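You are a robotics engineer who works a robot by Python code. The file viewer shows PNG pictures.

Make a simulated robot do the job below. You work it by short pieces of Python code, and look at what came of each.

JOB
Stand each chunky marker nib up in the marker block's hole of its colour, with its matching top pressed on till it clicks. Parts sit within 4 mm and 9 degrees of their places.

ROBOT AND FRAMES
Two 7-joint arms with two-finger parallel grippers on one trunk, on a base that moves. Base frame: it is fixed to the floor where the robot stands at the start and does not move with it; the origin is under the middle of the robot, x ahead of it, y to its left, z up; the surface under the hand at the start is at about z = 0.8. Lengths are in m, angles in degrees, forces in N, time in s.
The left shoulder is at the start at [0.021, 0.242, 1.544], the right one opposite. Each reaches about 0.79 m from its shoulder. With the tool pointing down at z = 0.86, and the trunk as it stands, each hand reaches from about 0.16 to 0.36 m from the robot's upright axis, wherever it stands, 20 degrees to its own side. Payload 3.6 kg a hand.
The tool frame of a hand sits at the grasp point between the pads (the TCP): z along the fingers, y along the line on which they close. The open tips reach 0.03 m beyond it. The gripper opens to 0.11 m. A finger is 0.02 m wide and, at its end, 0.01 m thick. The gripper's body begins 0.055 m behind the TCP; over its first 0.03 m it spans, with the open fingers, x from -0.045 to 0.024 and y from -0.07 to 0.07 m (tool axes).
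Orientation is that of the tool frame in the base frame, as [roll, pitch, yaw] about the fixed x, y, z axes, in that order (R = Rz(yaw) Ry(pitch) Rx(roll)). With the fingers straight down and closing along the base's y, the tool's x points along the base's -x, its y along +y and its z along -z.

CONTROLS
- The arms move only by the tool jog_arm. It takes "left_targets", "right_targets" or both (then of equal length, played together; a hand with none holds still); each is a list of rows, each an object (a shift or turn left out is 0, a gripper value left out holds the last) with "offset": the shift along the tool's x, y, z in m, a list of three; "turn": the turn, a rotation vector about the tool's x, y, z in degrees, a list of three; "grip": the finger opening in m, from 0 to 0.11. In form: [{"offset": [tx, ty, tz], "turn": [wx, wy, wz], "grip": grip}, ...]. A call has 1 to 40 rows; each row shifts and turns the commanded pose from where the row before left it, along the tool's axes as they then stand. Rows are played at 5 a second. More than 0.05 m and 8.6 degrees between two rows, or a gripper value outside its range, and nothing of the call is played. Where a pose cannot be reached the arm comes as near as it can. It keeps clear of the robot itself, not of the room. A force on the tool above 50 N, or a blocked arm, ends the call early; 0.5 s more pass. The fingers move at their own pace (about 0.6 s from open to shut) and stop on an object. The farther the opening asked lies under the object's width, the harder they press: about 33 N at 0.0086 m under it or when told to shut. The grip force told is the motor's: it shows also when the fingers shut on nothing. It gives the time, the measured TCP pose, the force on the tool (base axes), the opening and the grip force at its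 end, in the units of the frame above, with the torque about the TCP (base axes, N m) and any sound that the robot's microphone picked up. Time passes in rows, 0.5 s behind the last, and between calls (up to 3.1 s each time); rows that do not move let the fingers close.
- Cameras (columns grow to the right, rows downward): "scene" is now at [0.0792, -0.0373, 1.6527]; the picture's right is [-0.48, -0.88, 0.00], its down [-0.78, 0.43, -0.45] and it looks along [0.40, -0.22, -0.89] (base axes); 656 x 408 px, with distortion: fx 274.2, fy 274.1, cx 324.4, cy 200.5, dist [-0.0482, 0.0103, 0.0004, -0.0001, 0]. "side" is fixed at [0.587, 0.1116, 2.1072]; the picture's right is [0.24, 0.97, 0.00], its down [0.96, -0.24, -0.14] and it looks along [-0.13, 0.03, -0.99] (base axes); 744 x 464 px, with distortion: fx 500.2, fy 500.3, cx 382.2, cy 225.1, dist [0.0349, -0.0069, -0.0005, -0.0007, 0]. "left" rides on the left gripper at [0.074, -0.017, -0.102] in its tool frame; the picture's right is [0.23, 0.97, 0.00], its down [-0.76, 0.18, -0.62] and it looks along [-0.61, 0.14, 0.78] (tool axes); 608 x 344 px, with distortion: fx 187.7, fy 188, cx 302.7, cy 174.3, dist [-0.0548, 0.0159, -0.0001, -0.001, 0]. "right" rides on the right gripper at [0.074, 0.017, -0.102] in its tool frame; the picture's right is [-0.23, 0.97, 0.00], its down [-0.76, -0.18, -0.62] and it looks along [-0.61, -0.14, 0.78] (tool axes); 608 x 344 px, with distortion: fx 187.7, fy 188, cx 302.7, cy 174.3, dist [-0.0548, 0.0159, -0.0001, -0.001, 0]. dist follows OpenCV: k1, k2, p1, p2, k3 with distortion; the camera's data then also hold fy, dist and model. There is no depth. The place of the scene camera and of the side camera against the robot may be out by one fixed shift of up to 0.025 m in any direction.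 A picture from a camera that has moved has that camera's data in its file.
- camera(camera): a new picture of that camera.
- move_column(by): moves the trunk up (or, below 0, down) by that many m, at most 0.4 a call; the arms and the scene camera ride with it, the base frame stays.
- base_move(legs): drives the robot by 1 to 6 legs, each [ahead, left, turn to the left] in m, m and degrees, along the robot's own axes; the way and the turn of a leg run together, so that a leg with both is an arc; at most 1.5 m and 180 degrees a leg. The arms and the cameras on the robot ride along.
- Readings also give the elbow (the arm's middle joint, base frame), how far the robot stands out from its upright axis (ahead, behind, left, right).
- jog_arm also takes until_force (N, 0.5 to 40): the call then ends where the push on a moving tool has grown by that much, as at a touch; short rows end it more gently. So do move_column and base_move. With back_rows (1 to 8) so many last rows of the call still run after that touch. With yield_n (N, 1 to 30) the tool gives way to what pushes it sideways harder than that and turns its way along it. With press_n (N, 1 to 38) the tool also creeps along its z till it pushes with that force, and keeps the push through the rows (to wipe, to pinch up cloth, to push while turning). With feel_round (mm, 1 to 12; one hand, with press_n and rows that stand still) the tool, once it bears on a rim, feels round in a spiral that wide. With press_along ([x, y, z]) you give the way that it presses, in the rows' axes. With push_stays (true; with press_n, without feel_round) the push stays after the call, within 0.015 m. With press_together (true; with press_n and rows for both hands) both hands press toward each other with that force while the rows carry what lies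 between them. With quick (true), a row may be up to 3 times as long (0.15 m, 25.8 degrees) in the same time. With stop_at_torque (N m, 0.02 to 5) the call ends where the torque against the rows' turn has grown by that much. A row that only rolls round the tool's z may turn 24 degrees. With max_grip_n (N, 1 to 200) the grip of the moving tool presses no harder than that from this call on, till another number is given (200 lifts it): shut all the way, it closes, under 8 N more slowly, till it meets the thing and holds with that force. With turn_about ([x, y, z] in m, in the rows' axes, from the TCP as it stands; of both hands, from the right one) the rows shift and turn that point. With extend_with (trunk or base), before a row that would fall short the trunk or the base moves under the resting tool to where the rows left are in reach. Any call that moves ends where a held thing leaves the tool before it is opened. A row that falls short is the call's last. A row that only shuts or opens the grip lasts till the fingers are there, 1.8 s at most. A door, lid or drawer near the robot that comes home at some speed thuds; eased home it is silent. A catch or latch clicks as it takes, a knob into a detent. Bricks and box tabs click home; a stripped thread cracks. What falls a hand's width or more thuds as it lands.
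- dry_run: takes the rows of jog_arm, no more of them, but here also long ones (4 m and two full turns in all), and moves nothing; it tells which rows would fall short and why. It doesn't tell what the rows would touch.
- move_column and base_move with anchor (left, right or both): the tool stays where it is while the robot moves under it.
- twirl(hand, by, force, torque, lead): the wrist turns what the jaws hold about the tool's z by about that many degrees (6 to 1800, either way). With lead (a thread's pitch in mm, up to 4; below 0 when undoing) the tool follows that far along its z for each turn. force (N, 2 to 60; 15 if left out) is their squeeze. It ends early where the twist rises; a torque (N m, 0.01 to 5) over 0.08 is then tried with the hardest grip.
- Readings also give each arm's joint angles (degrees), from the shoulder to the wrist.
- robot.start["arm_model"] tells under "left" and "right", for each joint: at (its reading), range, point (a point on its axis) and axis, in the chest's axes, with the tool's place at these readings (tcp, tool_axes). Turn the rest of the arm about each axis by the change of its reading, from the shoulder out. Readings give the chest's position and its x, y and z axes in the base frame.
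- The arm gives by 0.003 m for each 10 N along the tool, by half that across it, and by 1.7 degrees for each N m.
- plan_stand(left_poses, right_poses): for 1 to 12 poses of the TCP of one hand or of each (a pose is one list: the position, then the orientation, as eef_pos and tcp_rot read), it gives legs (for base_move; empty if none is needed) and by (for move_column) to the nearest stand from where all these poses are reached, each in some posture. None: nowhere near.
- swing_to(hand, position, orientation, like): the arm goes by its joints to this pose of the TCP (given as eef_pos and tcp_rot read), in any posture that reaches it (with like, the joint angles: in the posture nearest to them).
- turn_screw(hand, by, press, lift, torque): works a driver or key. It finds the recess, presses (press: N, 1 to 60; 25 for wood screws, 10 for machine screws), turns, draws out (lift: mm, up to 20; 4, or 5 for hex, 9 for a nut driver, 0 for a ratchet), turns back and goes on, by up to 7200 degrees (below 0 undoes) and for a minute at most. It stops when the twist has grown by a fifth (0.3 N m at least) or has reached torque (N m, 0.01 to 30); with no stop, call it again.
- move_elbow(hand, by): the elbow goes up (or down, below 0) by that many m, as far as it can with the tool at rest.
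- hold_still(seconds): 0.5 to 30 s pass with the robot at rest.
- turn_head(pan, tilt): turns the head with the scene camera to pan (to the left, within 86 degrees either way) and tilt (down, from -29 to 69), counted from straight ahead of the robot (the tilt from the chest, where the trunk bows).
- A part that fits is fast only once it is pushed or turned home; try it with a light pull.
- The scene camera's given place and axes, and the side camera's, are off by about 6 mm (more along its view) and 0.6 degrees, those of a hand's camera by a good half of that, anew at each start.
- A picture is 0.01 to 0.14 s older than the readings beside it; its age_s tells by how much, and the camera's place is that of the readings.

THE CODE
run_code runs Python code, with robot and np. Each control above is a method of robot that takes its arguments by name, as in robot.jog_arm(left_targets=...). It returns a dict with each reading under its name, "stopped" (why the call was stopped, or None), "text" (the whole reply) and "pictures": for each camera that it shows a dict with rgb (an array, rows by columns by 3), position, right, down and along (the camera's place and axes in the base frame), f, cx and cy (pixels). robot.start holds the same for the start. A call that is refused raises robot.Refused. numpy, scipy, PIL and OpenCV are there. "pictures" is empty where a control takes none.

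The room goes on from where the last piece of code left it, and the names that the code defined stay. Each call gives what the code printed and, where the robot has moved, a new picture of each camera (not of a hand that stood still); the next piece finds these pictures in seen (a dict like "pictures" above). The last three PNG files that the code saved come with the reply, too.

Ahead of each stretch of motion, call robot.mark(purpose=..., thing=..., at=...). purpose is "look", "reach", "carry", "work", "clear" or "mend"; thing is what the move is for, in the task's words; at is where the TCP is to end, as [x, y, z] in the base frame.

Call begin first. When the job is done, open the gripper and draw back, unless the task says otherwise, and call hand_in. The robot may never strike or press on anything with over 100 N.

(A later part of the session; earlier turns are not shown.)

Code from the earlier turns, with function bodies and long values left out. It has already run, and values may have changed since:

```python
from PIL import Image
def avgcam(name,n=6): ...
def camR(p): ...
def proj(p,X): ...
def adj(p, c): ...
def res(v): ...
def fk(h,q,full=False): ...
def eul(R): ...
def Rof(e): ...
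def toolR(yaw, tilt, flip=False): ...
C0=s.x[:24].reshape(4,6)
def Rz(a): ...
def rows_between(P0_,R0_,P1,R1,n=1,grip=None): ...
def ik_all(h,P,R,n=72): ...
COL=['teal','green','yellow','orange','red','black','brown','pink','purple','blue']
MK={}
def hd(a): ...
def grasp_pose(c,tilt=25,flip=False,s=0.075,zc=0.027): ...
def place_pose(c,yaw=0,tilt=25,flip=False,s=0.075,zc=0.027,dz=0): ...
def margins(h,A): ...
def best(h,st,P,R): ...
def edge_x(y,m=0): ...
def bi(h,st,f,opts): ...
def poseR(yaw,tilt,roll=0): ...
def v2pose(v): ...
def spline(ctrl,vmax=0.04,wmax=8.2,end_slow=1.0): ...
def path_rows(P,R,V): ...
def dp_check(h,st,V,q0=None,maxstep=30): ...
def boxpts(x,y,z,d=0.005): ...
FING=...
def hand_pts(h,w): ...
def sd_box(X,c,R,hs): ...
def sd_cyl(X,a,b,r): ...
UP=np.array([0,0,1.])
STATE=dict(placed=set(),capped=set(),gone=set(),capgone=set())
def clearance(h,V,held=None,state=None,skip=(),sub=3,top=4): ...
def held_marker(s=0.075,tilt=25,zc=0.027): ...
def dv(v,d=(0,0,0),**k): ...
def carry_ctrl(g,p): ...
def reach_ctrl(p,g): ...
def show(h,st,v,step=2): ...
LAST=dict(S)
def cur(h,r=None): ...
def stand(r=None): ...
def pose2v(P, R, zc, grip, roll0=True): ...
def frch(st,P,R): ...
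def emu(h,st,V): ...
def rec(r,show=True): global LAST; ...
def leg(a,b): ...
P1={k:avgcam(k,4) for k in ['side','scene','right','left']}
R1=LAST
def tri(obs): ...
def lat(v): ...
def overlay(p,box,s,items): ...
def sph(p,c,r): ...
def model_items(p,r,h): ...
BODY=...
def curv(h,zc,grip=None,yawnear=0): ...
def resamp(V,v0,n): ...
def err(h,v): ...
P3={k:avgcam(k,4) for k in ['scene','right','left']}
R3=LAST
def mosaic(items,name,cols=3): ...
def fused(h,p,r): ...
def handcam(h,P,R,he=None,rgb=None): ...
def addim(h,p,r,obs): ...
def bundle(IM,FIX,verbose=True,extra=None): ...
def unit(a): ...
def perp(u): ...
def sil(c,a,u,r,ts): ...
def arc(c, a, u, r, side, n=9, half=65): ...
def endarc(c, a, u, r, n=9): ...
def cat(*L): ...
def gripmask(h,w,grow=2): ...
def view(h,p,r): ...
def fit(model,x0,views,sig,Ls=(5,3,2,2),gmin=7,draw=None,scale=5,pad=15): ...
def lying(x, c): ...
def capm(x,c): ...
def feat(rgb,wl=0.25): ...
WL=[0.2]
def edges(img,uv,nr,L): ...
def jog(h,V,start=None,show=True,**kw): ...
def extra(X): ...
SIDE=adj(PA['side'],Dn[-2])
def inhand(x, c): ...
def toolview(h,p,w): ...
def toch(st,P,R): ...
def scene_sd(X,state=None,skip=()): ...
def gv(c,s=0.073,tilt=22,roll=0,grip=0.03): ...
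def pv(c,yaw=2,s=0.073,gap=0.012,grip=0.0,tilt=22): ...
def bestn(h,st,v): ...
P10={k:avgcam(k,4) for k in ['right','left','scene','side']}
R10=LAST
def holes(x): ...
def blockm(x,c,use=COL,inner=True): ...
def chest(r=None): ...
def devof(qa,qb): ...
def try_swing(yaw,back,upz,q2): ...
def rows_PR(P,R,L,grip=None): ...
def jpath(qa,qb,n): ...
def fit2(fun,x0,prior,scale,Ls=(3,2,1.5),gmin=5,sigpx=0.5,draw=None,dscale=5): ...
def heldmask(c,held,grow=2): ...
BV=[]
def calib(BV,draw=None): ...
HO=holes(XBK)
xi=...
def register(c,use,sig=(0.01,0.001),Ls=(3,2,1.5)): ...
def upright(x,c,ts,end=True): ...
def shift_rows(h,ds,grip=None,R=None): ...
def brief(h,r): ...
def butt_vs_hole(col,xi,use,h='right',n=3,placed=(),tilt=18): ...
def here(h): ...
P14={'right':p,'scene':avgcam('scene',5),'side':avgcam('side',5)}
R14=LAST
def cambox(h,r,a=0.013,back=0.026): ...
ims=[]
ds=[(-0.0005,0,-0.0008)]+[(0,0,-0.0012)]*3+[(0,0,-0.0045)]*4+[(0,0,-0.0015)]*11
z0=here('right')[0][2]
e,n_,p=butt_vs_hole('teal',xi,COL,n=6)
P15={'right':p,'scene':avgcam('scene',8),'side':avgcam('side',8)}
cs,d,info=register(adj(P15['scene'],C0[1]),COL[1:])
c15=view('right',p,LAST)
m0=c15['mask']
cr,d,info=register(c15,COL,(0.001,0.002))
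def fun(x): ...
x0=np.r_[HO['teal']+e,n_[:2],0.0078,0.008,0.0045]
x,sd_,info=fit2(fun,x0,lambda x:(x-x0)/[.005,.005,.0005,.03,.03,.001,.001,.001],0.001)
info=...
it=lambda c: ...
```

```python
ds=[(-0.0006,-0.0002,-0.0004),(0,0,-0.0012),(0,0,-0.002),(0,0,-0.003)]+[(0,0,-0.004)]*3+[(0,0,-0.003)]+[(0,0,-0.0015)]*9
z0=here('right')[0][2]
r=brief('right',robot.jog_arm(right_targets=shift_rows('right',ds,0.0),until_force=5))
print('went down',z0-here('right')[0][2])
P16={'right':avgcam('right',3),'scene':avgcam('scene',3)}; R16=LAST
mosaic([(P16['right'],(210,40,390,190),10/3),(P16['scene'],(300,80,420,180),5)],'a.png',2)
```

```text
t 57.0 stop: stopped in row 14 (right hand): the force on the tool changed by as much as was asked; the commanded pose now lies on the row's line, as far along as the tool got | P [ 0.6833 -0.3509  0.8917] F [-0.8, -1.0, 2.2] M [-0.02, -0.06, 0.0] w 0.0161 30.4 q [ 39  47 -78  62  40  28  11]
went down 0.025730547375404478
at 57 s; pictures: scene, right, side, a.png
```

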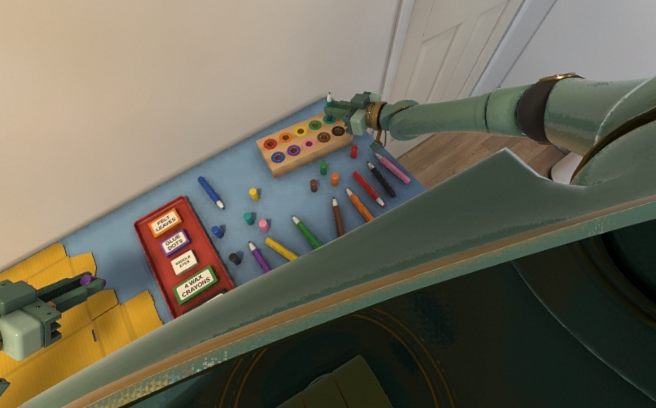

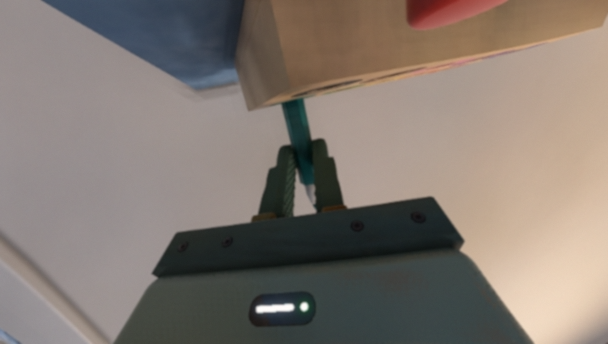

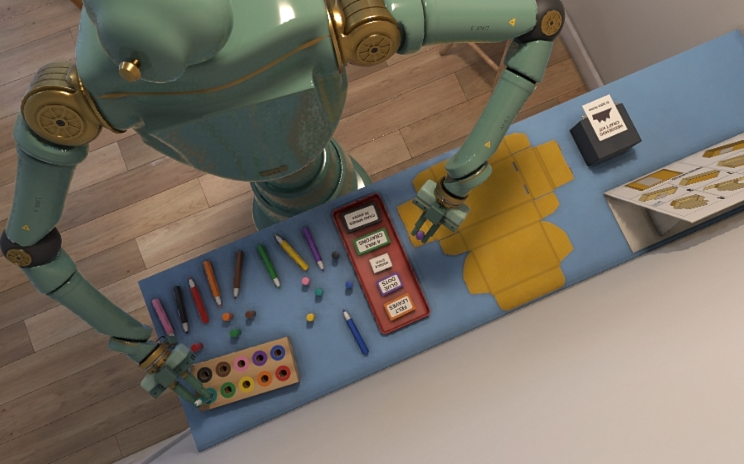

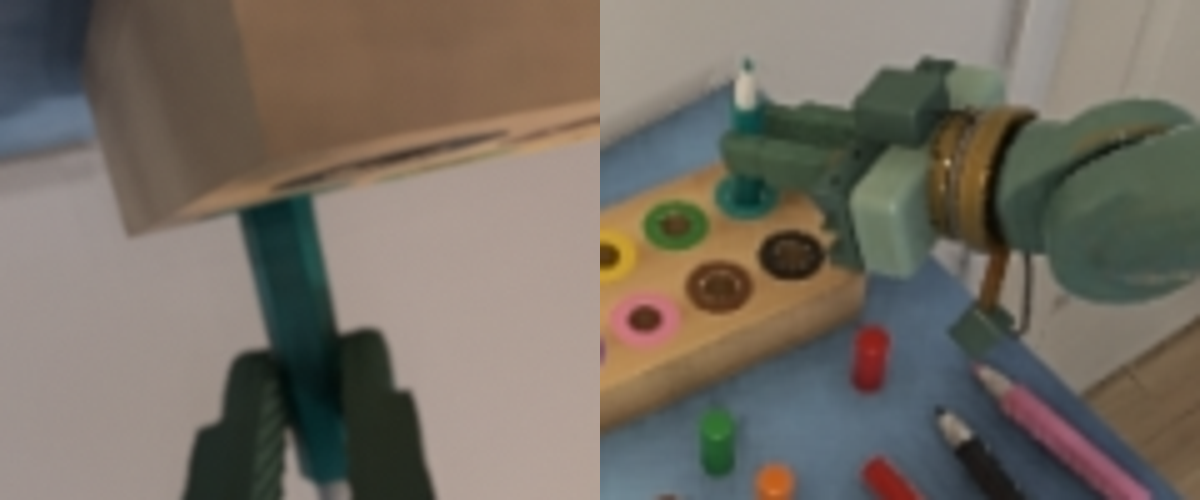

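```python
c0=handcam('right',np.zeros(3),np.eye(3)); CAMB=c0['position']+boxpts((-.012,.012),(-.012,.012),(-.022,.003),0.008)@camR(c0).T; CAMB=CAMB-[0,0.018,0]
def hand_pts(h,w):
    return dict(fing=np.vstack([FING+[0,w/2,0],FING*[1,-1,1]-[0,w/2,0]]),body=BODY,cam=(CAMB+[0,0.018,0])*([1,1,1] if h=='right' else [1,-1,1]))
STATE['placed'].add('teal')
TILT=25; SG=0.076; ZC=0.03-(0.00736-0.01*np.sin(np.radians(TILT)))/np.cos(np.radians(TILT)); print(ZC)
def gv(c,grip=0.03,h='right'):
    m=MK[c]; psi=m['psi']
    if psi<-90 and h=='right': psi+=360
    return np.r_[(m['butt']+SG*hd(psi))[:2],0.80736,psi,-TILT,0,ZC,grip]
def pv(c,yaw=2,gap=0.006,grip=0.0,s=None): return np.r_[HO[c]+[0,0,(s or SG)+gap],yaw,90-TILT,0,ZC,grip]
def reach_ctrl(p,g):
    hv=dv(g,(0,0,.035)); b=dv(p,-0.055*poseR(*p[3:6])[:,2]+[0,0,0.005])
    if abs(g[3]-p[3])<90:
        return [p,b,np.r_[g[:2]*.55+b[:2]*.45-[0.02,0],0.925,(g[3]+p[3])/2,22,0,g[6:]],dv(hv,(0,0,.035)),hv]
    return [p,b,np.r_[g[:2]*.3+b[:2]*.7-[0.04,0],0.96,p[3]+(g[3]-p[3])*.22,40,0,g[6:]],np.r_[g[:2]*.8+b[:2]*.2,0.95,p[3]+(g[3]-p[3])*.7,-8,0,g[6:]],dv(hv,(0,0,.045)),hv]
def carry_ctrl(g,p):
    if abs(g[3]-p[3])<90:
        return [g,dv(g,(0,0,.07)),np.r_[g[:2]*.6+p[:2]*.4-[0.02,0],0.95,(g[3]+p[3])/2,25,0,g[6:]],dv(p,-0.07*hd(p[3])+[0,0,.035]),dv(p,(0,0,.028)),p]
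    return [g,dv(g,(0,0,.08)),np.r_[g[:2]*.7+p[:2]*.3-[0.01,0],0.96,p[3]+(g[3]-p[3])*.7,-10,0,g[6:]],np.r_[g[:2]*.3+p[:2]*.7-0.06*hd(p[3])[:2],0.975,p[3]+(g[3]-p[3])*.22,40,0,g[6:]],dv(p,-0.06*hd(p[3])+[0,0,.035]),dv(p,(0,0,.028)),p]
v0=pose2v(*here('right'),ZC,0.03); g=gv('green')
V1=spline(reach_ctrl(v0,g)); V2=spline(carry_ctrl(dv(g,grip=0.017),pv('green',grip=0.017)))
print(len(V1),len(V2),clearance('right',np.vstack([v0,V1,g]),skip=('table',),top=5)); print(clearance('right',np.vstack([V2,pv('green',gap=-0.028,grip=0.03)]),skip=('table','Mgreen')))
print(robot.dry_run(right_targets=path_rows(*here('right'),np.vstack([V1,g,V2[1::2],V2[-1]])))['text'])
print(robot.dry_run(right_targets=path_rows(*here('right'),np.vstack([V1,dv(gv('black'),(0,0,.03)),gv('black'),dv(gv('brown'),(0,0,.03)),dv(gv('yellow'),(0,0,.03),yaw=100),gv('yellow')])))['text'])
```

```text
0.026542215097986044
16 17 [('fing', 'Mteal', np.float64(4.6), 0.0), ('fing', 'Mgreen', np.float64(6.0), 17.0), ('cam', 'Mpink', np.float64(9.2), 0.0), ('cam', 'Mblack', np.float64(17.7), 0.0), ('cam', 'Cred', np.float64(24.3), 0.0)]
[('fing', 'Mteal', np.float64(10.2), 17.0), ('cam', 'Corange', np.float64(15.9), 17.0), ('cam', 'Cgreen', np.float64(27.9), 17.0), ('fing', 'block', np.float64(37.5), 17.0)]
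every row is in reach
every row is in reach
at 57 s; pictures: scene, side
```

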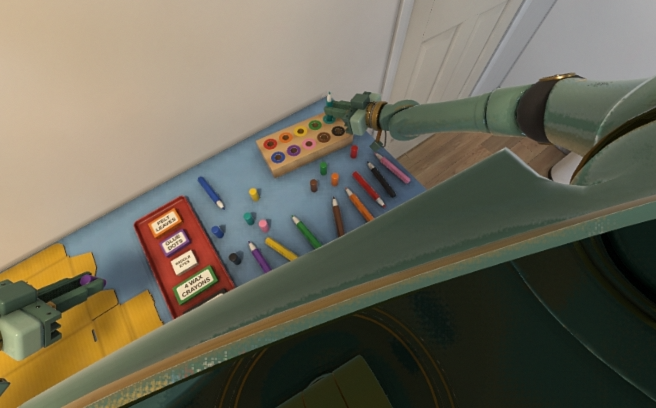

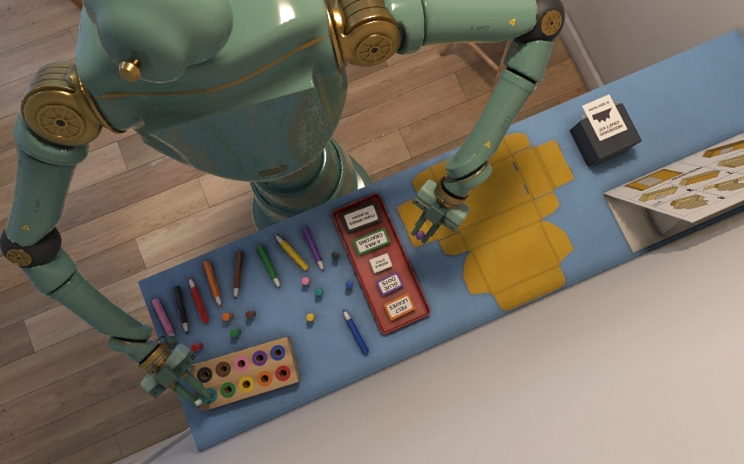

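```python
def fl(P): return [float(round(a,4)) for a in P]
def release(h,thing,w=0.03):
    robot.mark(purpose='clear',thing=thing,at=fl(cur(h)[0]))
    return rec(robot.jog_arm(**{h+'_targets':[{'grip':w}]}),False)
def look_marker(c,h='right',draw='a.png'):
    v=view(h,avgcam(h,3),LAST); m=MK[c]; WL[0]=0.6 if c=='black' else 0.2
    x,info=fit(lying,[*m['butt'][:2],0.80736,np.radians(m['psi']),0.0082,0.0935],[v],[.01,.01,.00001,.1,.0005,.0005],Ls=(6,4,2,2),gmin=5,draw=draw,scale=3); WL[0]=0.2
    print(c,'moved by',((x[:2]-m['butt'][:2])*1000).round(1),round(np.degrees(x[3])-m['psi'],1),'r,L',x[4:],info['n'],info['med'])
    return x,info
def reach_marker(c,h='right'):
    v0=pose2v(*here(h),ZC,0.03); g=gv(c,h=h); V=spline(reach_ctrl(v0,g))
    cl=clearance(h,V,skip=('table',),top=2); print(len(V),cl); assert cl[0][2]>3
    robot.mark(purpose='reach',thing=c+' marker',at=fl(v2pose(g)[0]))
    return jog(h,V)
release('right','teal marker'); r=reach_marker('green'); xm,info=look_marker('green')
```

```text
16 [('fing', 'Mteal', np.float64(4.8), 0.3), ('cam', 'Mpink', np.float64(14.2), 0.0)]
t 61.2 stop: None | P [ 0.4647 -0.1352  0.8638] err [ 1.3  1.9 -2.7] [-0.1 -0.  -0.2] F [-0.3, 1.3, -0.4] w 0.0301 0.0 q [  33   12  -53   78   99 -139   91]
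green moved by [-3.   1.5] -0.4 r,L [0.008  0.0934] 60 0.22
at 61 s; pictures: scene, right, side, a.png
```

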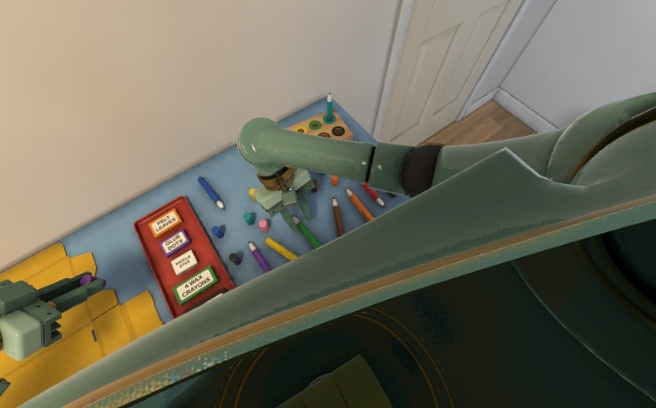

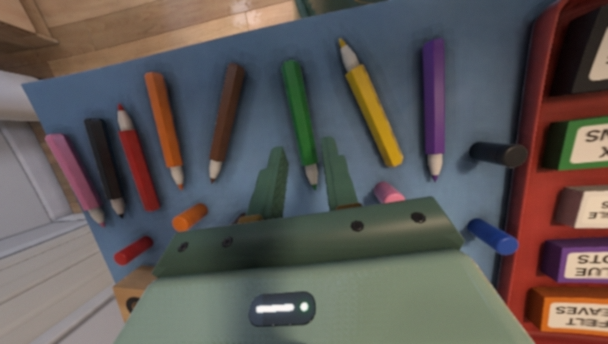

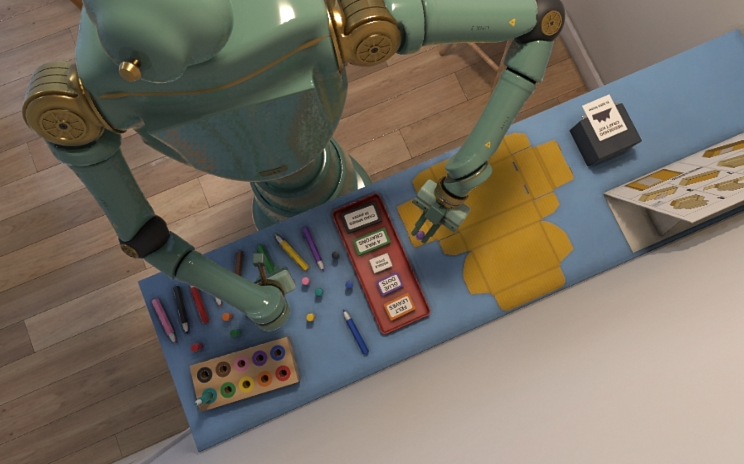

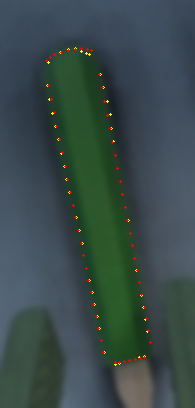

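```python
xm2,info=look_marker('green',draw=None); print((xm2-xm)[:2]*1000, cur('right')[0], here('right')[0])
for c in ['yellow','orange','red','brown','purple','black','pink']:
    x,info=look_marker(c,draw=None)
    if info['med']<0.4 and c in('yellow','brown','purple','orange'): MK[c]=dict(butt=x[:3],psi=np.degrees(x[3]))
ps=avgcam('scene',6); cs,d,info=register(adj(ps,C0[1]),['green','yellow','brown','black']); print(d*1000,info)
Image.fromarray(overlay(cs,(305,80,365,140),10,[(arc(cs['position'],HO['teal']+[0,0,z],UP,r_,0,16)[0],(255,255,0),'loop') for z,r_ in [(-0.028+0.0935,0.008),(-0.028+0.122,0.001)]])).save('a.png')
```

```text
green moved by [-2.9  1.6] -0.4 r,L [0.008  0.0932] 60 0.19
[0.1103 0.067 ] [ 0.4647 -0.1351  0.8629] [ 0.4647 -0.1352  0.8638]
yellow moved by [-2.   0.6] -0.1 r,L [0.009  0.0936] 60 0.13
orange moved by [-2.7  0.2] -0.1 r,L [0.0083 0.0939] 60 0.09
red moved by [-1.6 -1.3] -0.7 r,L [0.0079 0.0936] 60 0.09
brown moved by [-3.   1.7] -0.1 r,L [0.0078 0.0935] 60 0.17
purple moved by [-2.5  0.9] 0.0 r,L [0.0082 0.0936] 60 0.09
black moved by [-2.9 -2.7] 0.3 r,L [0.0067 0.0949] 60 0.08
pink moved by [-2.3 -1.2] 0.4 r,L [0.0087 0.0954] 60 0.06
[-3.9553  0.0573  0.7657] {'n': [85], 'med': [0.26]}
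at 61 s; pictures: a.png
```

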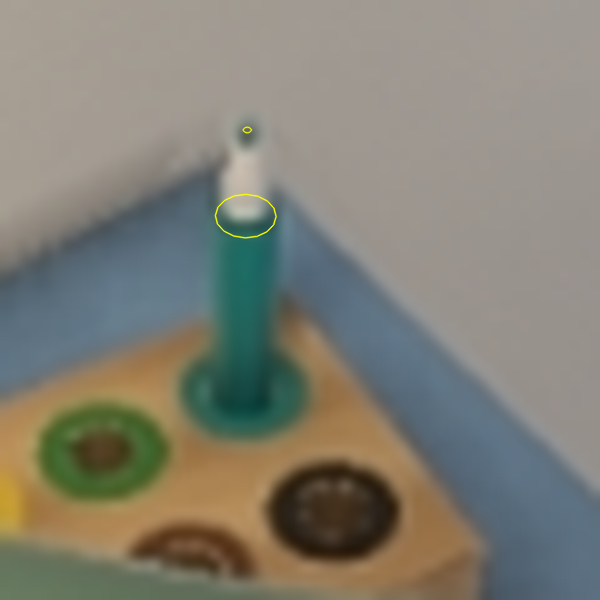

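```python
HELD={}
def take_marker(c,x,h='right'):
    MK[c]=dict(butt=x[:3],psi=np.degrees(x[3])); g=gv(c,h=h); v0=pose2v(*here(h),ZC,0.03); v0[3]+=360*round((g[3]-v0[3])/360)
    a=dv(g,(0,0,0.003)); n=max(3,int(np.ceil(np.linalg.norm(a[:3]-v0[:3])/0.0048))); t=np.arange(1,n+1)/n
    V=v0+(a-v0)*np.minimum(1,t*1.5)[:,None]; V[:,2]=v0[2]+(a[2]-v0[2])*t
    V=np.vstack([V]+[dv(g,(0,0,0.003-0.0012*i)) for i in range(1,7)])
    r=jog(h,V,until_force=3,show=False); P,R=here(h); low=(P+R@[-0.01,0,0.03])[2]; print('touch' if r['stopped'] else 'NO touch','tip z',round(low,4),'F',r[h+'_contact_force'])
    assert low<0.8022, 'stopped high'
    r=rec(robot.jog_arm(**{h+'_targets':[{'grip':0.021},{'grip':0.0}]},max_grip_n=25),False); w=r[h+'_gripper_width']; print('width',w,r[h+'_gripper_force'],r[h+'_contact_force'])
    assert 0.013<w<0.019
    STATE['gone'].add(c); HELD[h]=c
    return fit_inhand(c,h)
def fit_inhand(c,h='right',draw=None):
    WL[0]=0.6 if c=='black' else 0.2
    xi,info=fit(inhand,[0,ZC,np.radians(TILT),0,SG,0.0082],[toolview(h,avgcam(h,3),LAST[h+'_gripper_width'])],[.003,.0001,.001,.05,.01,.001],Ls=(4,2,2),gmin=5,draw=draw); WL[0]=0.2
    print('in hand: y %.1f skew %.2f s %.1f r %.1f'%(xi[0]*1000,np.degrees(xi[3]),xi[4]*1000,xi[5]*1000),info['n'],info['med']); return xi
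def carry_marker(c,xi,h='right',yaw=2):
    v0=pose2v(*here(h),ZC,0.0); g=gv(c,h=h); v0[3]+=360*round((g[3]-v0[3])/360); p=pv(c,yaw,0.007,s=xi[4])
    V=np.vstack([spline(carry_ctrl(v0,p),end_slow=1.2)]); cl=clearance(h,[dv(v,grip=0.017) for v in V[1:]],held_marker(xi[4],TILT,ZC),skip=('table',),top=3); print(len(V),cl); assert cl[0][2]>5
    robot.mark(purpose='carry',thing=c+' marker',at=fl(v2pose(dv(p,(0,0,-0.035)))[0]))
    return jog(h,V)
xi=take_marker('green',xm2); r=carry_marker('green',xi); xi=fit_inhand('green')
e,n_,p=butt_vs_hole('green',xi,COL,placed=STATE['placed'])
```

```text
touch tip z 0.8003 F [0.1, 0.3, 1.0]
width 0.0163 24.4 [-0.2, 0.5, 1.1]
in hand: y 0.3 skew 0.23 s 77.1 r 8.1 51 0.15
17 [('held', 'block', np.float64(7.0), 15.0), ('fing', 'Mteal', np.float64(16.7), 15.0), ('held', 'Mteal', np.float64(26.2), 15.0)]
t 69.4 stop: None | P [ 0.6768 -0.2956  0.9347] err [-1.3 -1.5 -1.2] [-0.1  0.1 -0.1] F [-0.1, 0.2, -0.3] w 0.0165 24.7 q [ 17  35 -40  92 -10 -42  78]
in hand: y 0.5 skew -0.14 s 77.1 r 7.3 51 0.13
foot-hole mm: seen [-1.8  0.4  7. ] read [-1.5 -1.1  5.7] lean [0.15 0.07] {'n': [121], 'med': [0.27]}
at 69 s; pictures: scene, right, side
```

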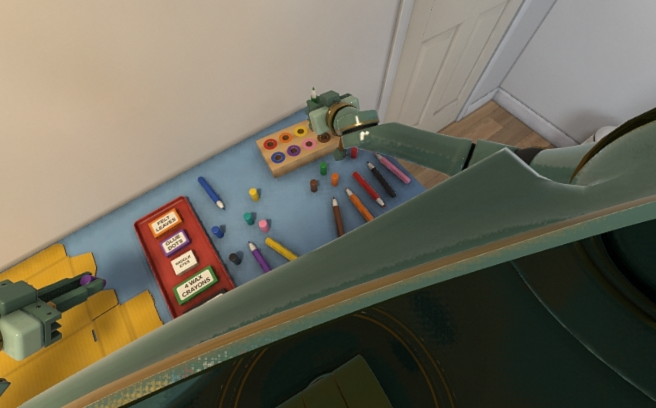

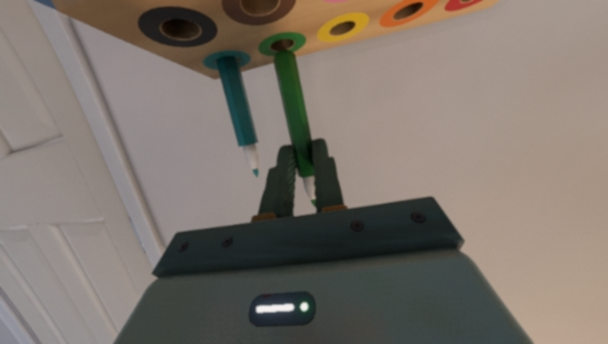

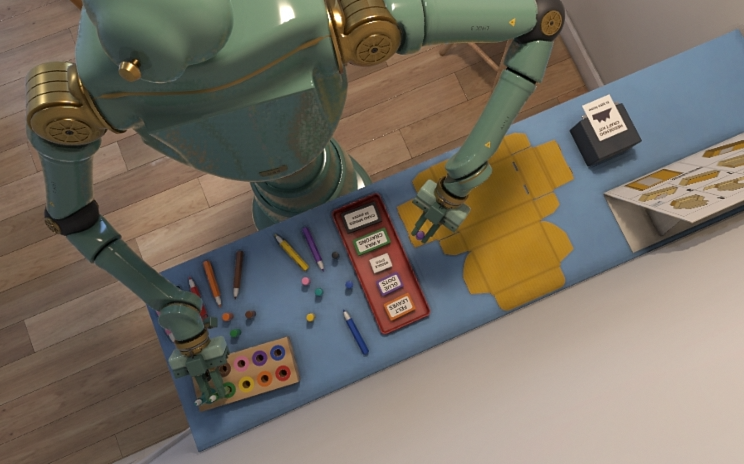

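```python
def insert(c,e,h='right',yaw=2,bias=0.0005):
    cor=-e[:2]+bias*hd(yaw)[:2]; gap=e[2]; assert np.linalg.norm(cor)<0.006
    a=(gap-0.002)/3
    ds=[(*(cor*0.5),-a),(*(cor*0.4),-a),(*(cor*0.1),-a)]+[(0,0,-0.0015)]*3+[(0,0,-0.003)]+[(0,0,-0.0045)]*4+[(0,0,-0.0025)]+[(0,0,-0.0015)]*5
    z0=here(h)[0][2]; r=brief(h,robot.jog_arm(**{h+'_targets':shift_rows(h,ds,0.0)},until_force=6)); depth=z0-here(h)[0][2]-gap
    print('depth %.1f mm'%(depth*1000)); return depth
d=insert('green',e)
```

```text
t 73.2 stop: stopped in row 17 (right hand): the force on the tool changed by as much as was asked; the commanded pose now lies on the row's line, as far along as the tool got | P [ 0.679  -0.2952  0.9003] F [0.1, 0.7, 0.8] M [0.03, -0.01, 0.01] w 0.0165 24.5 q [ 16  31 -38  84 -19 -34  80]
depth 27.3 mm
at 73 s; pictures: scene, right, side
```

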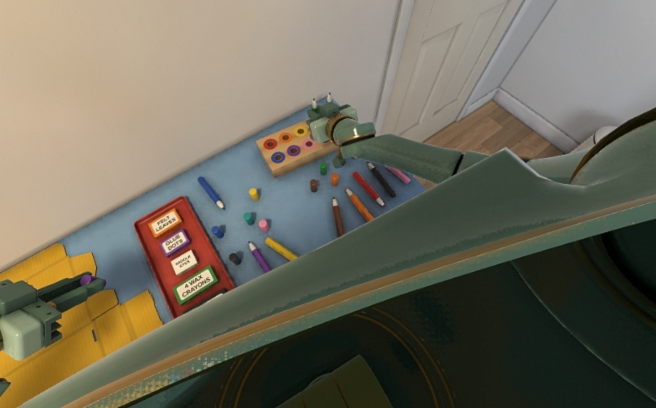

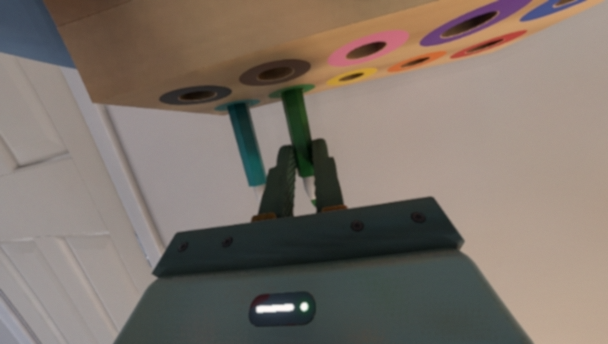

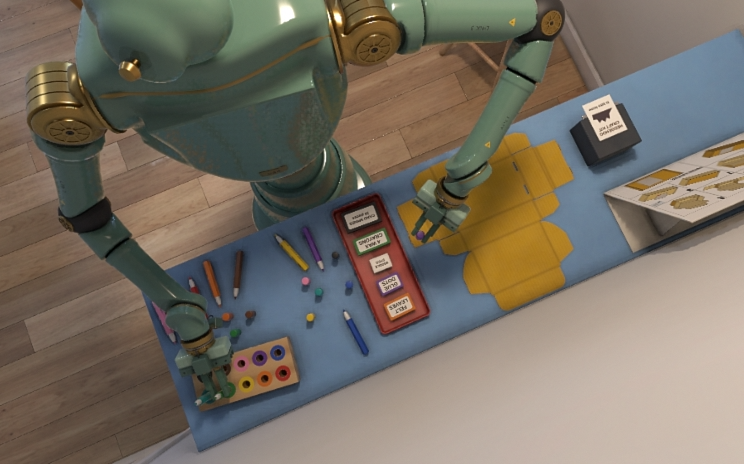

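```python
def dry_cycle(c,h='right',yaw=2):
    v0=pose2v(*here(h),ZC,0.03); g=gv(c,h=h); V1=spline(reach_ctrl(v0,g)); V2=spline(carry_ctrl(g,pv(c,yaw)))
    V=np.vstack([V1[1::2],V1[-1],g,V2[1::2],V2[-1],pv(c,yaw,gap=-0.028)]); d=robot.dry_run(**{h+'_targets':path_rows(*here(h),V)})['text']; print(len(V1),len(V2),d); return d.startswith('every')
def done_marker(c,h='right'):
    release(h,c+' marker'); STATE['placed'].add(c); HELD.pop(h,None)
if dry_cycle('yellow'):
    done_marker('green'); r=reach_marker('yellow'); xm,info=look_marker('yellow',draw=None)
```

```text
32 32 every row is in reach
32 [('fing', 'Mgreen', np.float64(4.9), 0.0), ('fing', 'Mteal', np.float64(9.9), 0.0)]
t 80.7 stop: None | P [ 0.3859 -0.0958  0.8664] err [-0.8 -1.1 -0.1] [ 0.2 -0.   0. ] F [-0.9, -0.2, -0.4] w 0.0304 0.2 q [  63   22 -126  118   36  -83  -58]
yellow moved by [ 0.9 -0.6] -0.0 r,L [0.0093 0.0936] 60 0.16
at 81 s; pictures: scene, right, side
```

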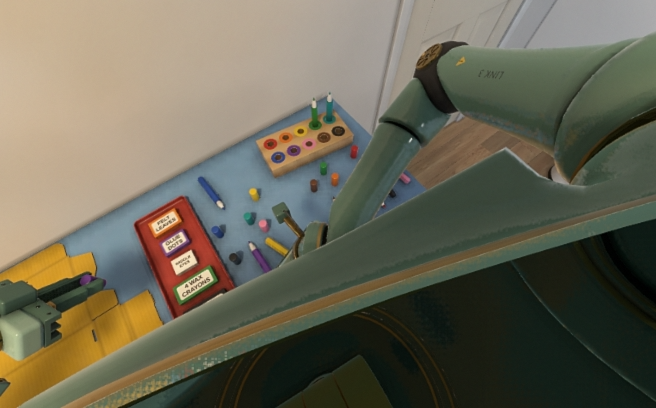

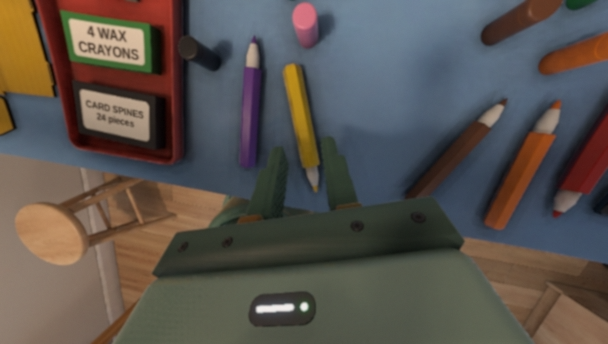

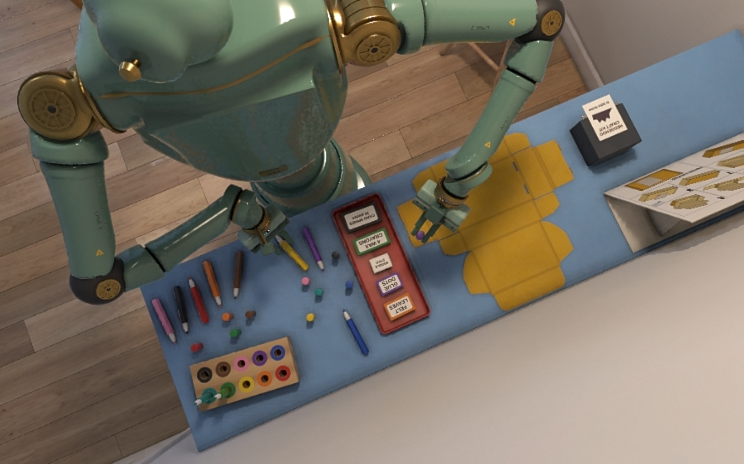

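```python
xi=take_marker('yellow',xm); r=carry_marker('yellow',xi); xi=fit_inhand('yellow')
e,n_,p=butt_vs_hole('yellow',xi,COL,placed=STATE['placed'])
```

```text
touch tip z 0.801 F [-0.5, -0.4, 1.1]
width 0.0164 24.7 [0.0, 0.6, 2.2]
in hand: y 0.4 skew 0.68 s 75.9 r 9.3 49 0.12
33 [('held', 'block', np.float64(7.0), 31.0), ('held', 'Cpink', np.float64(14.5), 0.0), ('fing', 'Mgreen', np.float64(16.7), 30.7)]
t 91.8 stop: None | P [ 0.6756 -0.2495  0.9369] err [-0.7 -0.4  2.1] [ 0.1 -0.2  0.3] F [-0.6, -0.5, -0.5] w 0.0163 24.5 q [ 23  34 -49  92 -12 -49  88]
in hand: y 0.3 skew -0.09 s 76.6 r 7.8 51 0.12
foot-hole mm: seen [-0.   0.2  8.6] read [-0.4  0.3  8.5] lean [-0.17 -0.15] {'n': [155], 'med': [0.26]}
at 92 s; pictures: scene, right, side
```

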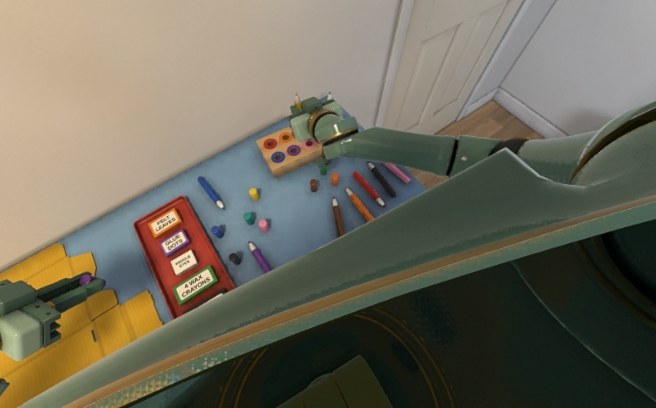

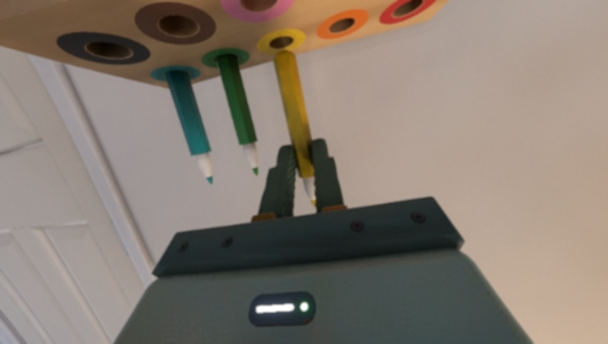

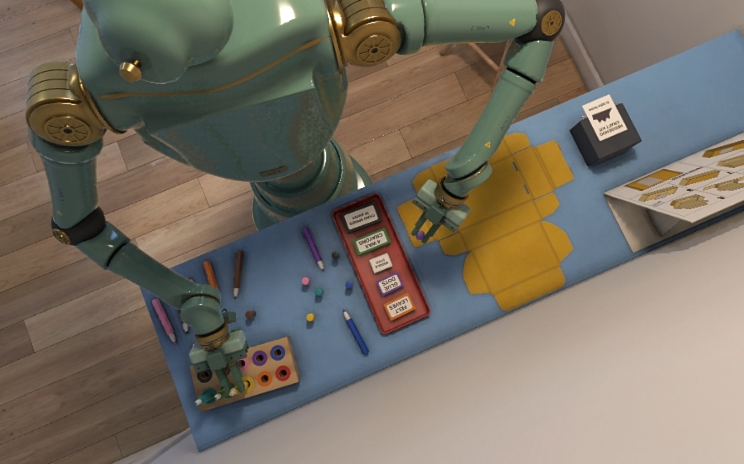

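```python
d=insert('yellow',e)
if d>0.026 and dry_cycle('orange'):
    done_marker('yellow'); r=reach_marker('orange'); xm,info=look_marker('orange',draw=None)
```

```text
t 95.5 stop: stopped in row 16 (right hand): the force on the tool changed by as much as was asked; the commanded pose now lies on the row's line, as far along as the tool got | P [ 0.6762 -0.2488  0.9002] F [-0.3, 0.1, 1.9] M [-0.08, -0.01, 0.0] w 0.0163 24.6 q [ 22  31 -50  84 -21 -44  92]
depth 28.2 mm
15 16 every row is in reach
15 [('fing', 'Myellow', np.float64(4.9), 0.0), ('fing', 'Mgreen', np.float64(10.8), 0.0)]
t 99.5 stop: None | P [ 0.4674 -0.2876  0.8669] err [-1.1 -0.7  0.5] [-0.   0.1  0.1] F [-0.2, 0.1, 0.4] w 0.0302 0.1 q [  35   38  -58   87  105 -122   78]
orange moved by [0.9 1. ] 0.1 r,L [0.0092 0.0935] 54 0.15
at 99 s; pictures: scene, right, side
```

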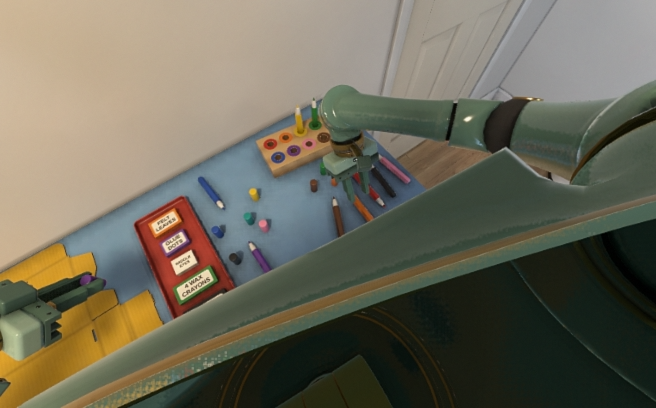

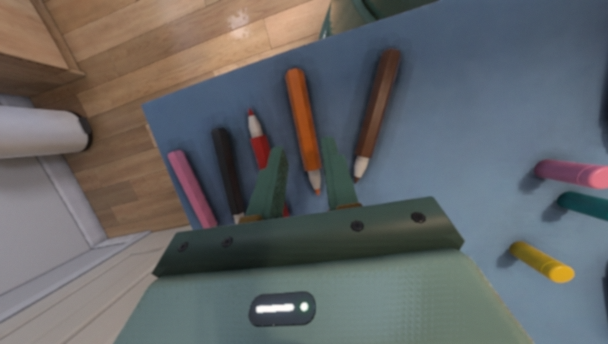

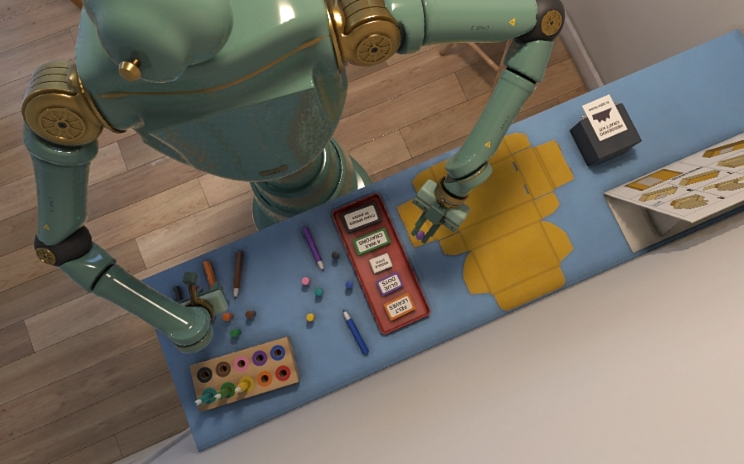

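```python
def place_marker(c,xm,h='right',yaw=2):
    xi=take_marker(c,xm,h); r=carry_marker(c,xi,h,yaw); assert r['stopped'] is None; xi2=fit_inhand(c,h)
    if abs(xi2[4]-xi[4])>0.002: print('seat differs'); return 0
    e,n_,p=butt_vs_hole(c,xi2,COL,h,placed=STATE['placed'])
    if np.linalg.norm(e[:2])>0.004 or not 0.003<e[2]<0.012: print('off'); return 0
    return insert(c,e,h,yaw)
d=place_marker('orange',xm)
```

```text
touch tip z 0.8003 F [0.1, -0.5, 2.5]
width 0.0163 24.2 [-0.5, 0.6, 1.0]
in hand: y -0.0 skew -0.16 s 76.8 r 9.2 51 0.15
17 [('held', 'block', np.float64(7.0), 15.0), ('held', 'Corange', np.float64(15.3), 0.0), ('fing', 'Myellow', np.float64(16.7), 13.7)]
t 107.3 stop: None | P [ 0.6725 -0.2016  0.9358] err [-1.9  2.6  0.1] [0.1 0.2 0.2] F [-0.6, -0.1, -0.1] w 0.0163 24.4 q [ 28  30 -58  90 -11 -57  94]
in hand: y 0.2 skew -0.07 s 76.7 r 7.8 51 0.09
foot-hole mm: seen [-0.9  3.3  6.8] read [-2.2  3.2  7.1] lean [ 0.15 -0.15] {'n': [181], 'med': [0.28]}
t 110.8 stop: stopped in row 15 (right hand): the force on the tool changed by as much as was asked; the commanded pose now lies on the row's line, as far along as the tool got | P [ 0.6754 -0.2055  0.9015] F [-0.5, 0.2, 2.0] M [0.02, -0.03, 0.0] w 0.0163 24.6 q [ 27  27 -58  83 -19 -51  97]
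depth 27.6 mm
at 111 s; pictures: scene, right, side
```

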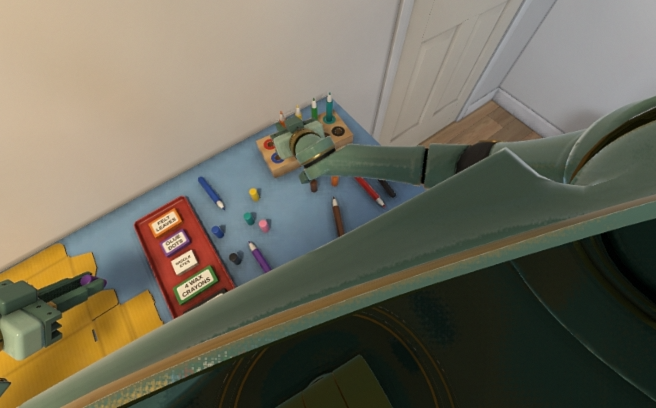

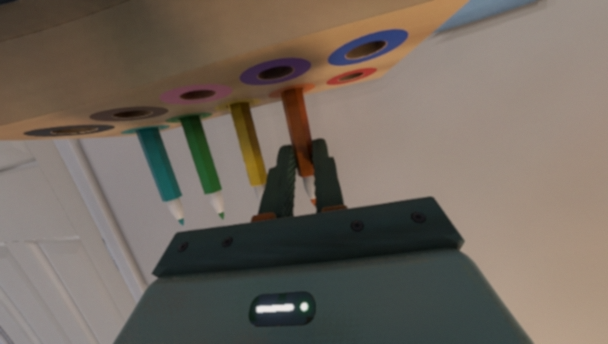

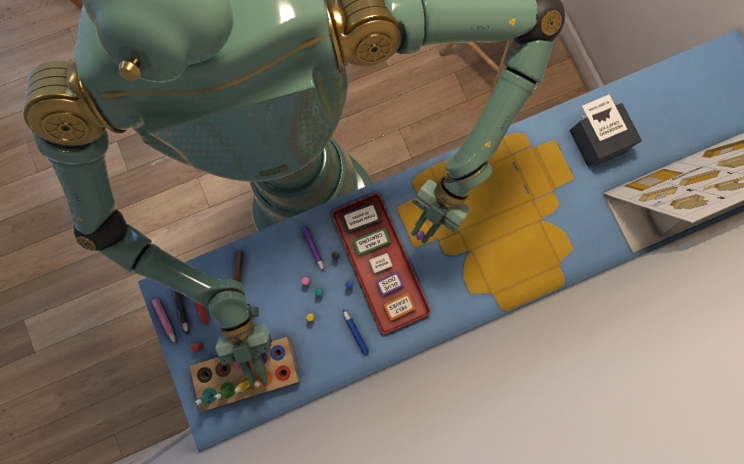

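```python
for c,dd in [('red',(-0.0016,-0.0013)),('black',(-0.0025,-0.002)),('pink',(-0.0023,-0.0012))]: MK[c]['butt'][:2]+=dd
STATE['gone'].add('orange'); print(clearance('right',[gv('red')],skip=('table','Mred'),top=2))
if dry_cycle('red'):
    done_marker('orange'); r=reach_marker('red'); xm,info=look_marker('red',draw=None)
```

```text
[('fing', 'Mblack', np.float64(7.5), 0.0), ('body', 'Mblack', np.float64(57.8), 0.0)]
29 30 every row is in reach
29 [('fing', 'Morange', np.float64(1.9), 0.0), ('fing', 'Myellow', np.float64(6.9), 0.0)]
Traceback (most recent call last):
  File "code69", line 5, in <module>
    done_marker('orange'); r=reach_marker('red'); xm,info=look_marker('red',draw=None)
                             ~~~~~~~~~~~~^^^^^^^
  File "code61", line 13, in reach_marker
    cl=clearance(h,V,skip=('table',),top=2); print(len(V),cl); assert cl[0][2]>3
                                                                      ^^^^^^^^^^
AssertionError
at 111 s; pictures: scene, right, side
```

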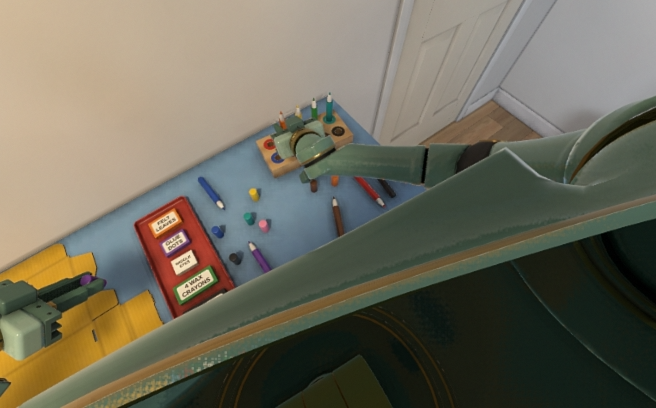

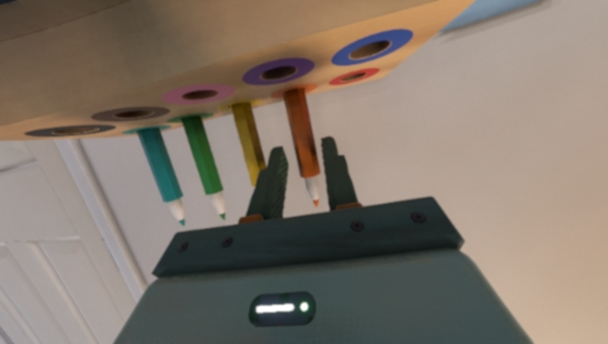

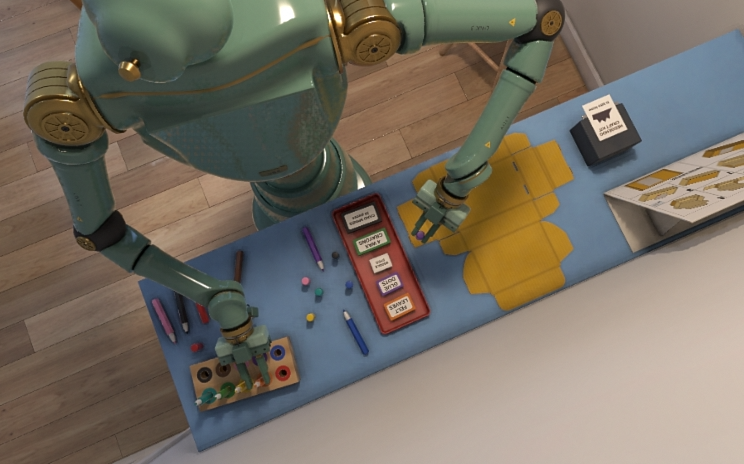

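```python
_rc=reach_ctrl
def reach_ctrl(p,g):
    L=_rc(p,g); return [L[0],dv(p,-0.025*poseR(*p[3:6])[:,2])]+L[1:]
def reach_marker(c,h='right'):
    v0=pose2v(*here(h),ZC,0.03); g=gv(c,h=h); V=spline(reach_ctrl(v0,g))
    c0=clearance(h,[v0],skip=('table',),top=1)[0][2]; cl=clearance(h,V,skip=('table',),top=2); print(len(V),c0,cl); assert cl[0][2]>min(3,c0-0.7)
    robot.mark(purpose='reach',thing=c+' marker',at=fl(v2pose(g)[0]))
    return jog(h,V)
print(cur('right')[0],here('right')[0])
r=reach_marker('red'); xm,info=look_marker('red',draw=None)
```

```text
[ 0.6764 -0.2082  0.8998] [ 0.6761 -0.2073  0.9008]
30 2.0 [('fing', 'Morange', np.float64(2.0), 0.0), ('fing', 'Myellow', np.float64(7.0), 0.0)]
t 118.4 stop: None | P [ 0.444  -0.3398  0.868 ] err [-1.1  0.1  1.6] [-0.3 -0.1 -0.1] F [0.3, -0.1, -0.4] w 0.03 0.1 q [  59   66 -117  119   22  -55  -76]
red moved by [ 1.4 -0.1] -0.3 r,L [0.0085 0.0934] 60 0.11
at 118 s; pictures: scene, right, side
```

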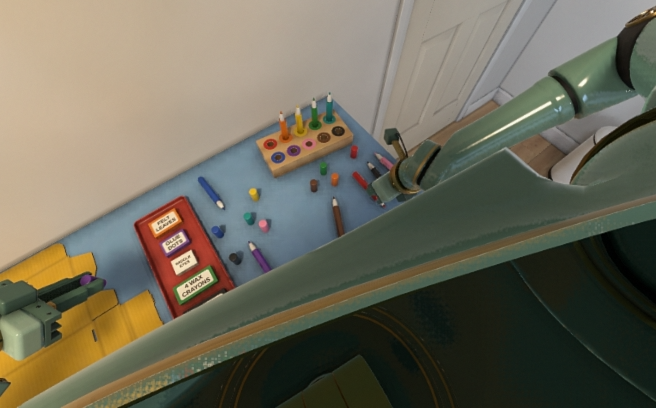

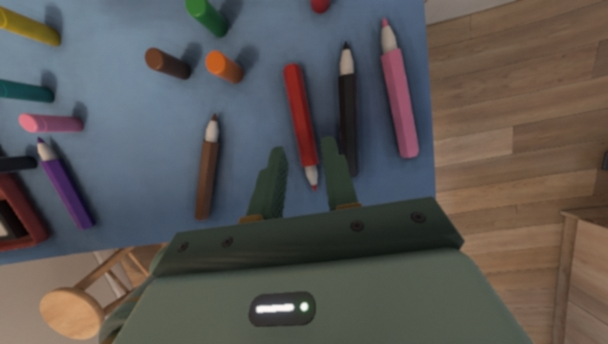

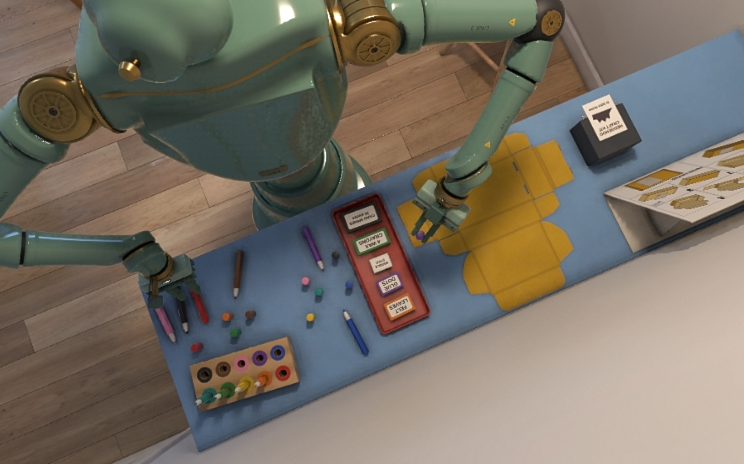

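```python
for c in ['black','pink','brown']:
    x,info=look_marker(c,draw=None)
    if info['med']<0.3 and info['n']>40: MK[c]=dict(butt=x[:3],psi=np.degrees(x[3]))
d=place_marker('red',xm)
```

```text
black moved by [2.1 1.6] -0.2 r,L [0.0077 0.0935] 44 0.17
pink moved by [ 1.9 -0. ] 0.1 r,L [0.0092 0.095 ] 60 0.13
brown moved by [ 2.6 -1.6] -0.1 r,L [0.0079 0.093 ] 60 0.09
touch tip z 0.8008 F [-0.3, -0.5, 1.6]
width 0.016 24.5 [-0.1, 0.1, 0.7]
in hand: y 0.7 skew 0.15 s 74.4 r 8.8 49 0.07
31 [('held', 'block', np.float64(7.0), 29.0), ('fing', 'Morange', np.float64(16.6), 27.7), ('held', 'Morange', np.float64(26.2), 29.0)]
t 129.0 stop: None | P [ 0.6717 -0.1594  0.9329] err [-0.8 -0.3 -0.3] [ 0.1 -0.4  0.4] F [0.8, -0.7, -0.8] w 0.0161 24.1 q [ 33  25 -66  87 -12 -62 101]
in hand: y 0.2 skew -0.05 s 75.3 r 7.7 49 0.08
foot-hole mm: seen [0.9 0.4 7.8] read [-0.2  0.3  6. ] lean [-0.44 -0.11] {'n': [184], 'med': [0.28]}
t 132.4 stop: stopped in row 15 (right hand): the force on the tool changed by as much as was asked; the commanded pose now lies on the row's line, as far along as the tool got | P [ 0.6713 -0.1592  0.8992] F [-0.1, -1.1, 2.2] M [-0.13, -0.07, -0.1] w 0.0161 24.0 q [ 32  23 -67  80 -17 -59 105]
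depth 25.9 mm
at 132 s; pictures: scene, right, side
```

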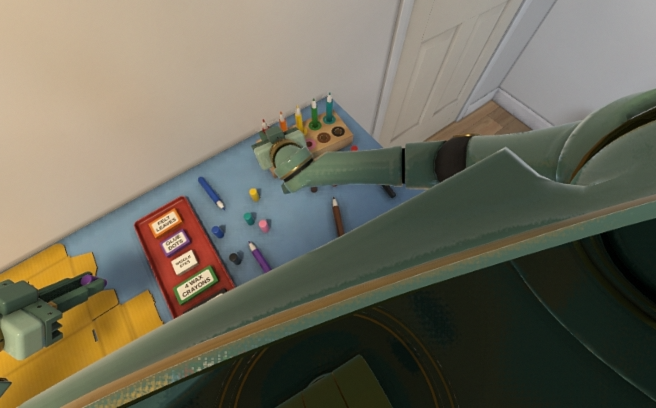

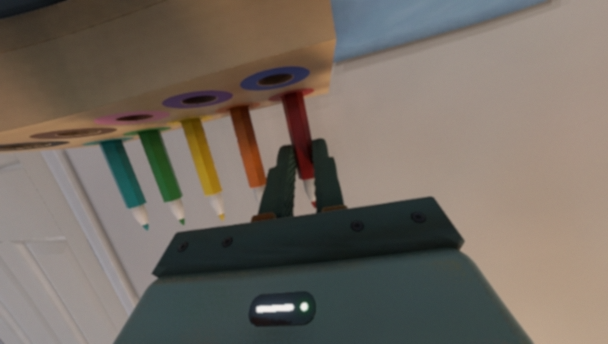

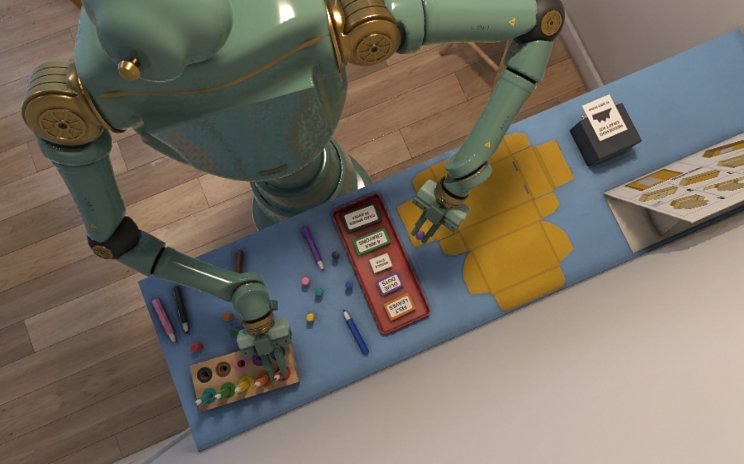

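```python
st2=dict(placed=set(COL[:7]),capped=set(),gone=set(COL[:7]),capgone={'purple'})
print(clearance('right',[gv('pink'),dv(gv('pink'),(0,0,.035))],state=st2,skip=('table','Mpink'),top=3))
if dry_cycle('black'):
    done_marker('red'); r=reach_marker('black'); xm,info=look_marker('black')
```

```text
[('body', 'Cred', np.float64(25.7), 0.0), ('body', 'Mblack', np.float64(37.1), 0.0), ('fing', 'Cred', np.float64(39.5), 0.0)]
16 16 every row is in reach
16 2.5 [('fing', 'Mred', np.float64(2.8), 0.0), ('fing', 'Morange', np.float64(13.0), 0.0)]
t 136.9 stop: None | P [ 0.5153 -0.3773  0.8664] err [0.2 0.1 0. ] [-0.  -0.1  0. ] F [0.3, 0.2, -0.2] w 0.0303 0.1 q [  43   42  -63   70  107 -114   61]
black moved by [-1.5  0.7] 0.7 r,L [0.0078 0.0934] 59 0.1
at 137 s; pictures: scene, right, side, a.png
```

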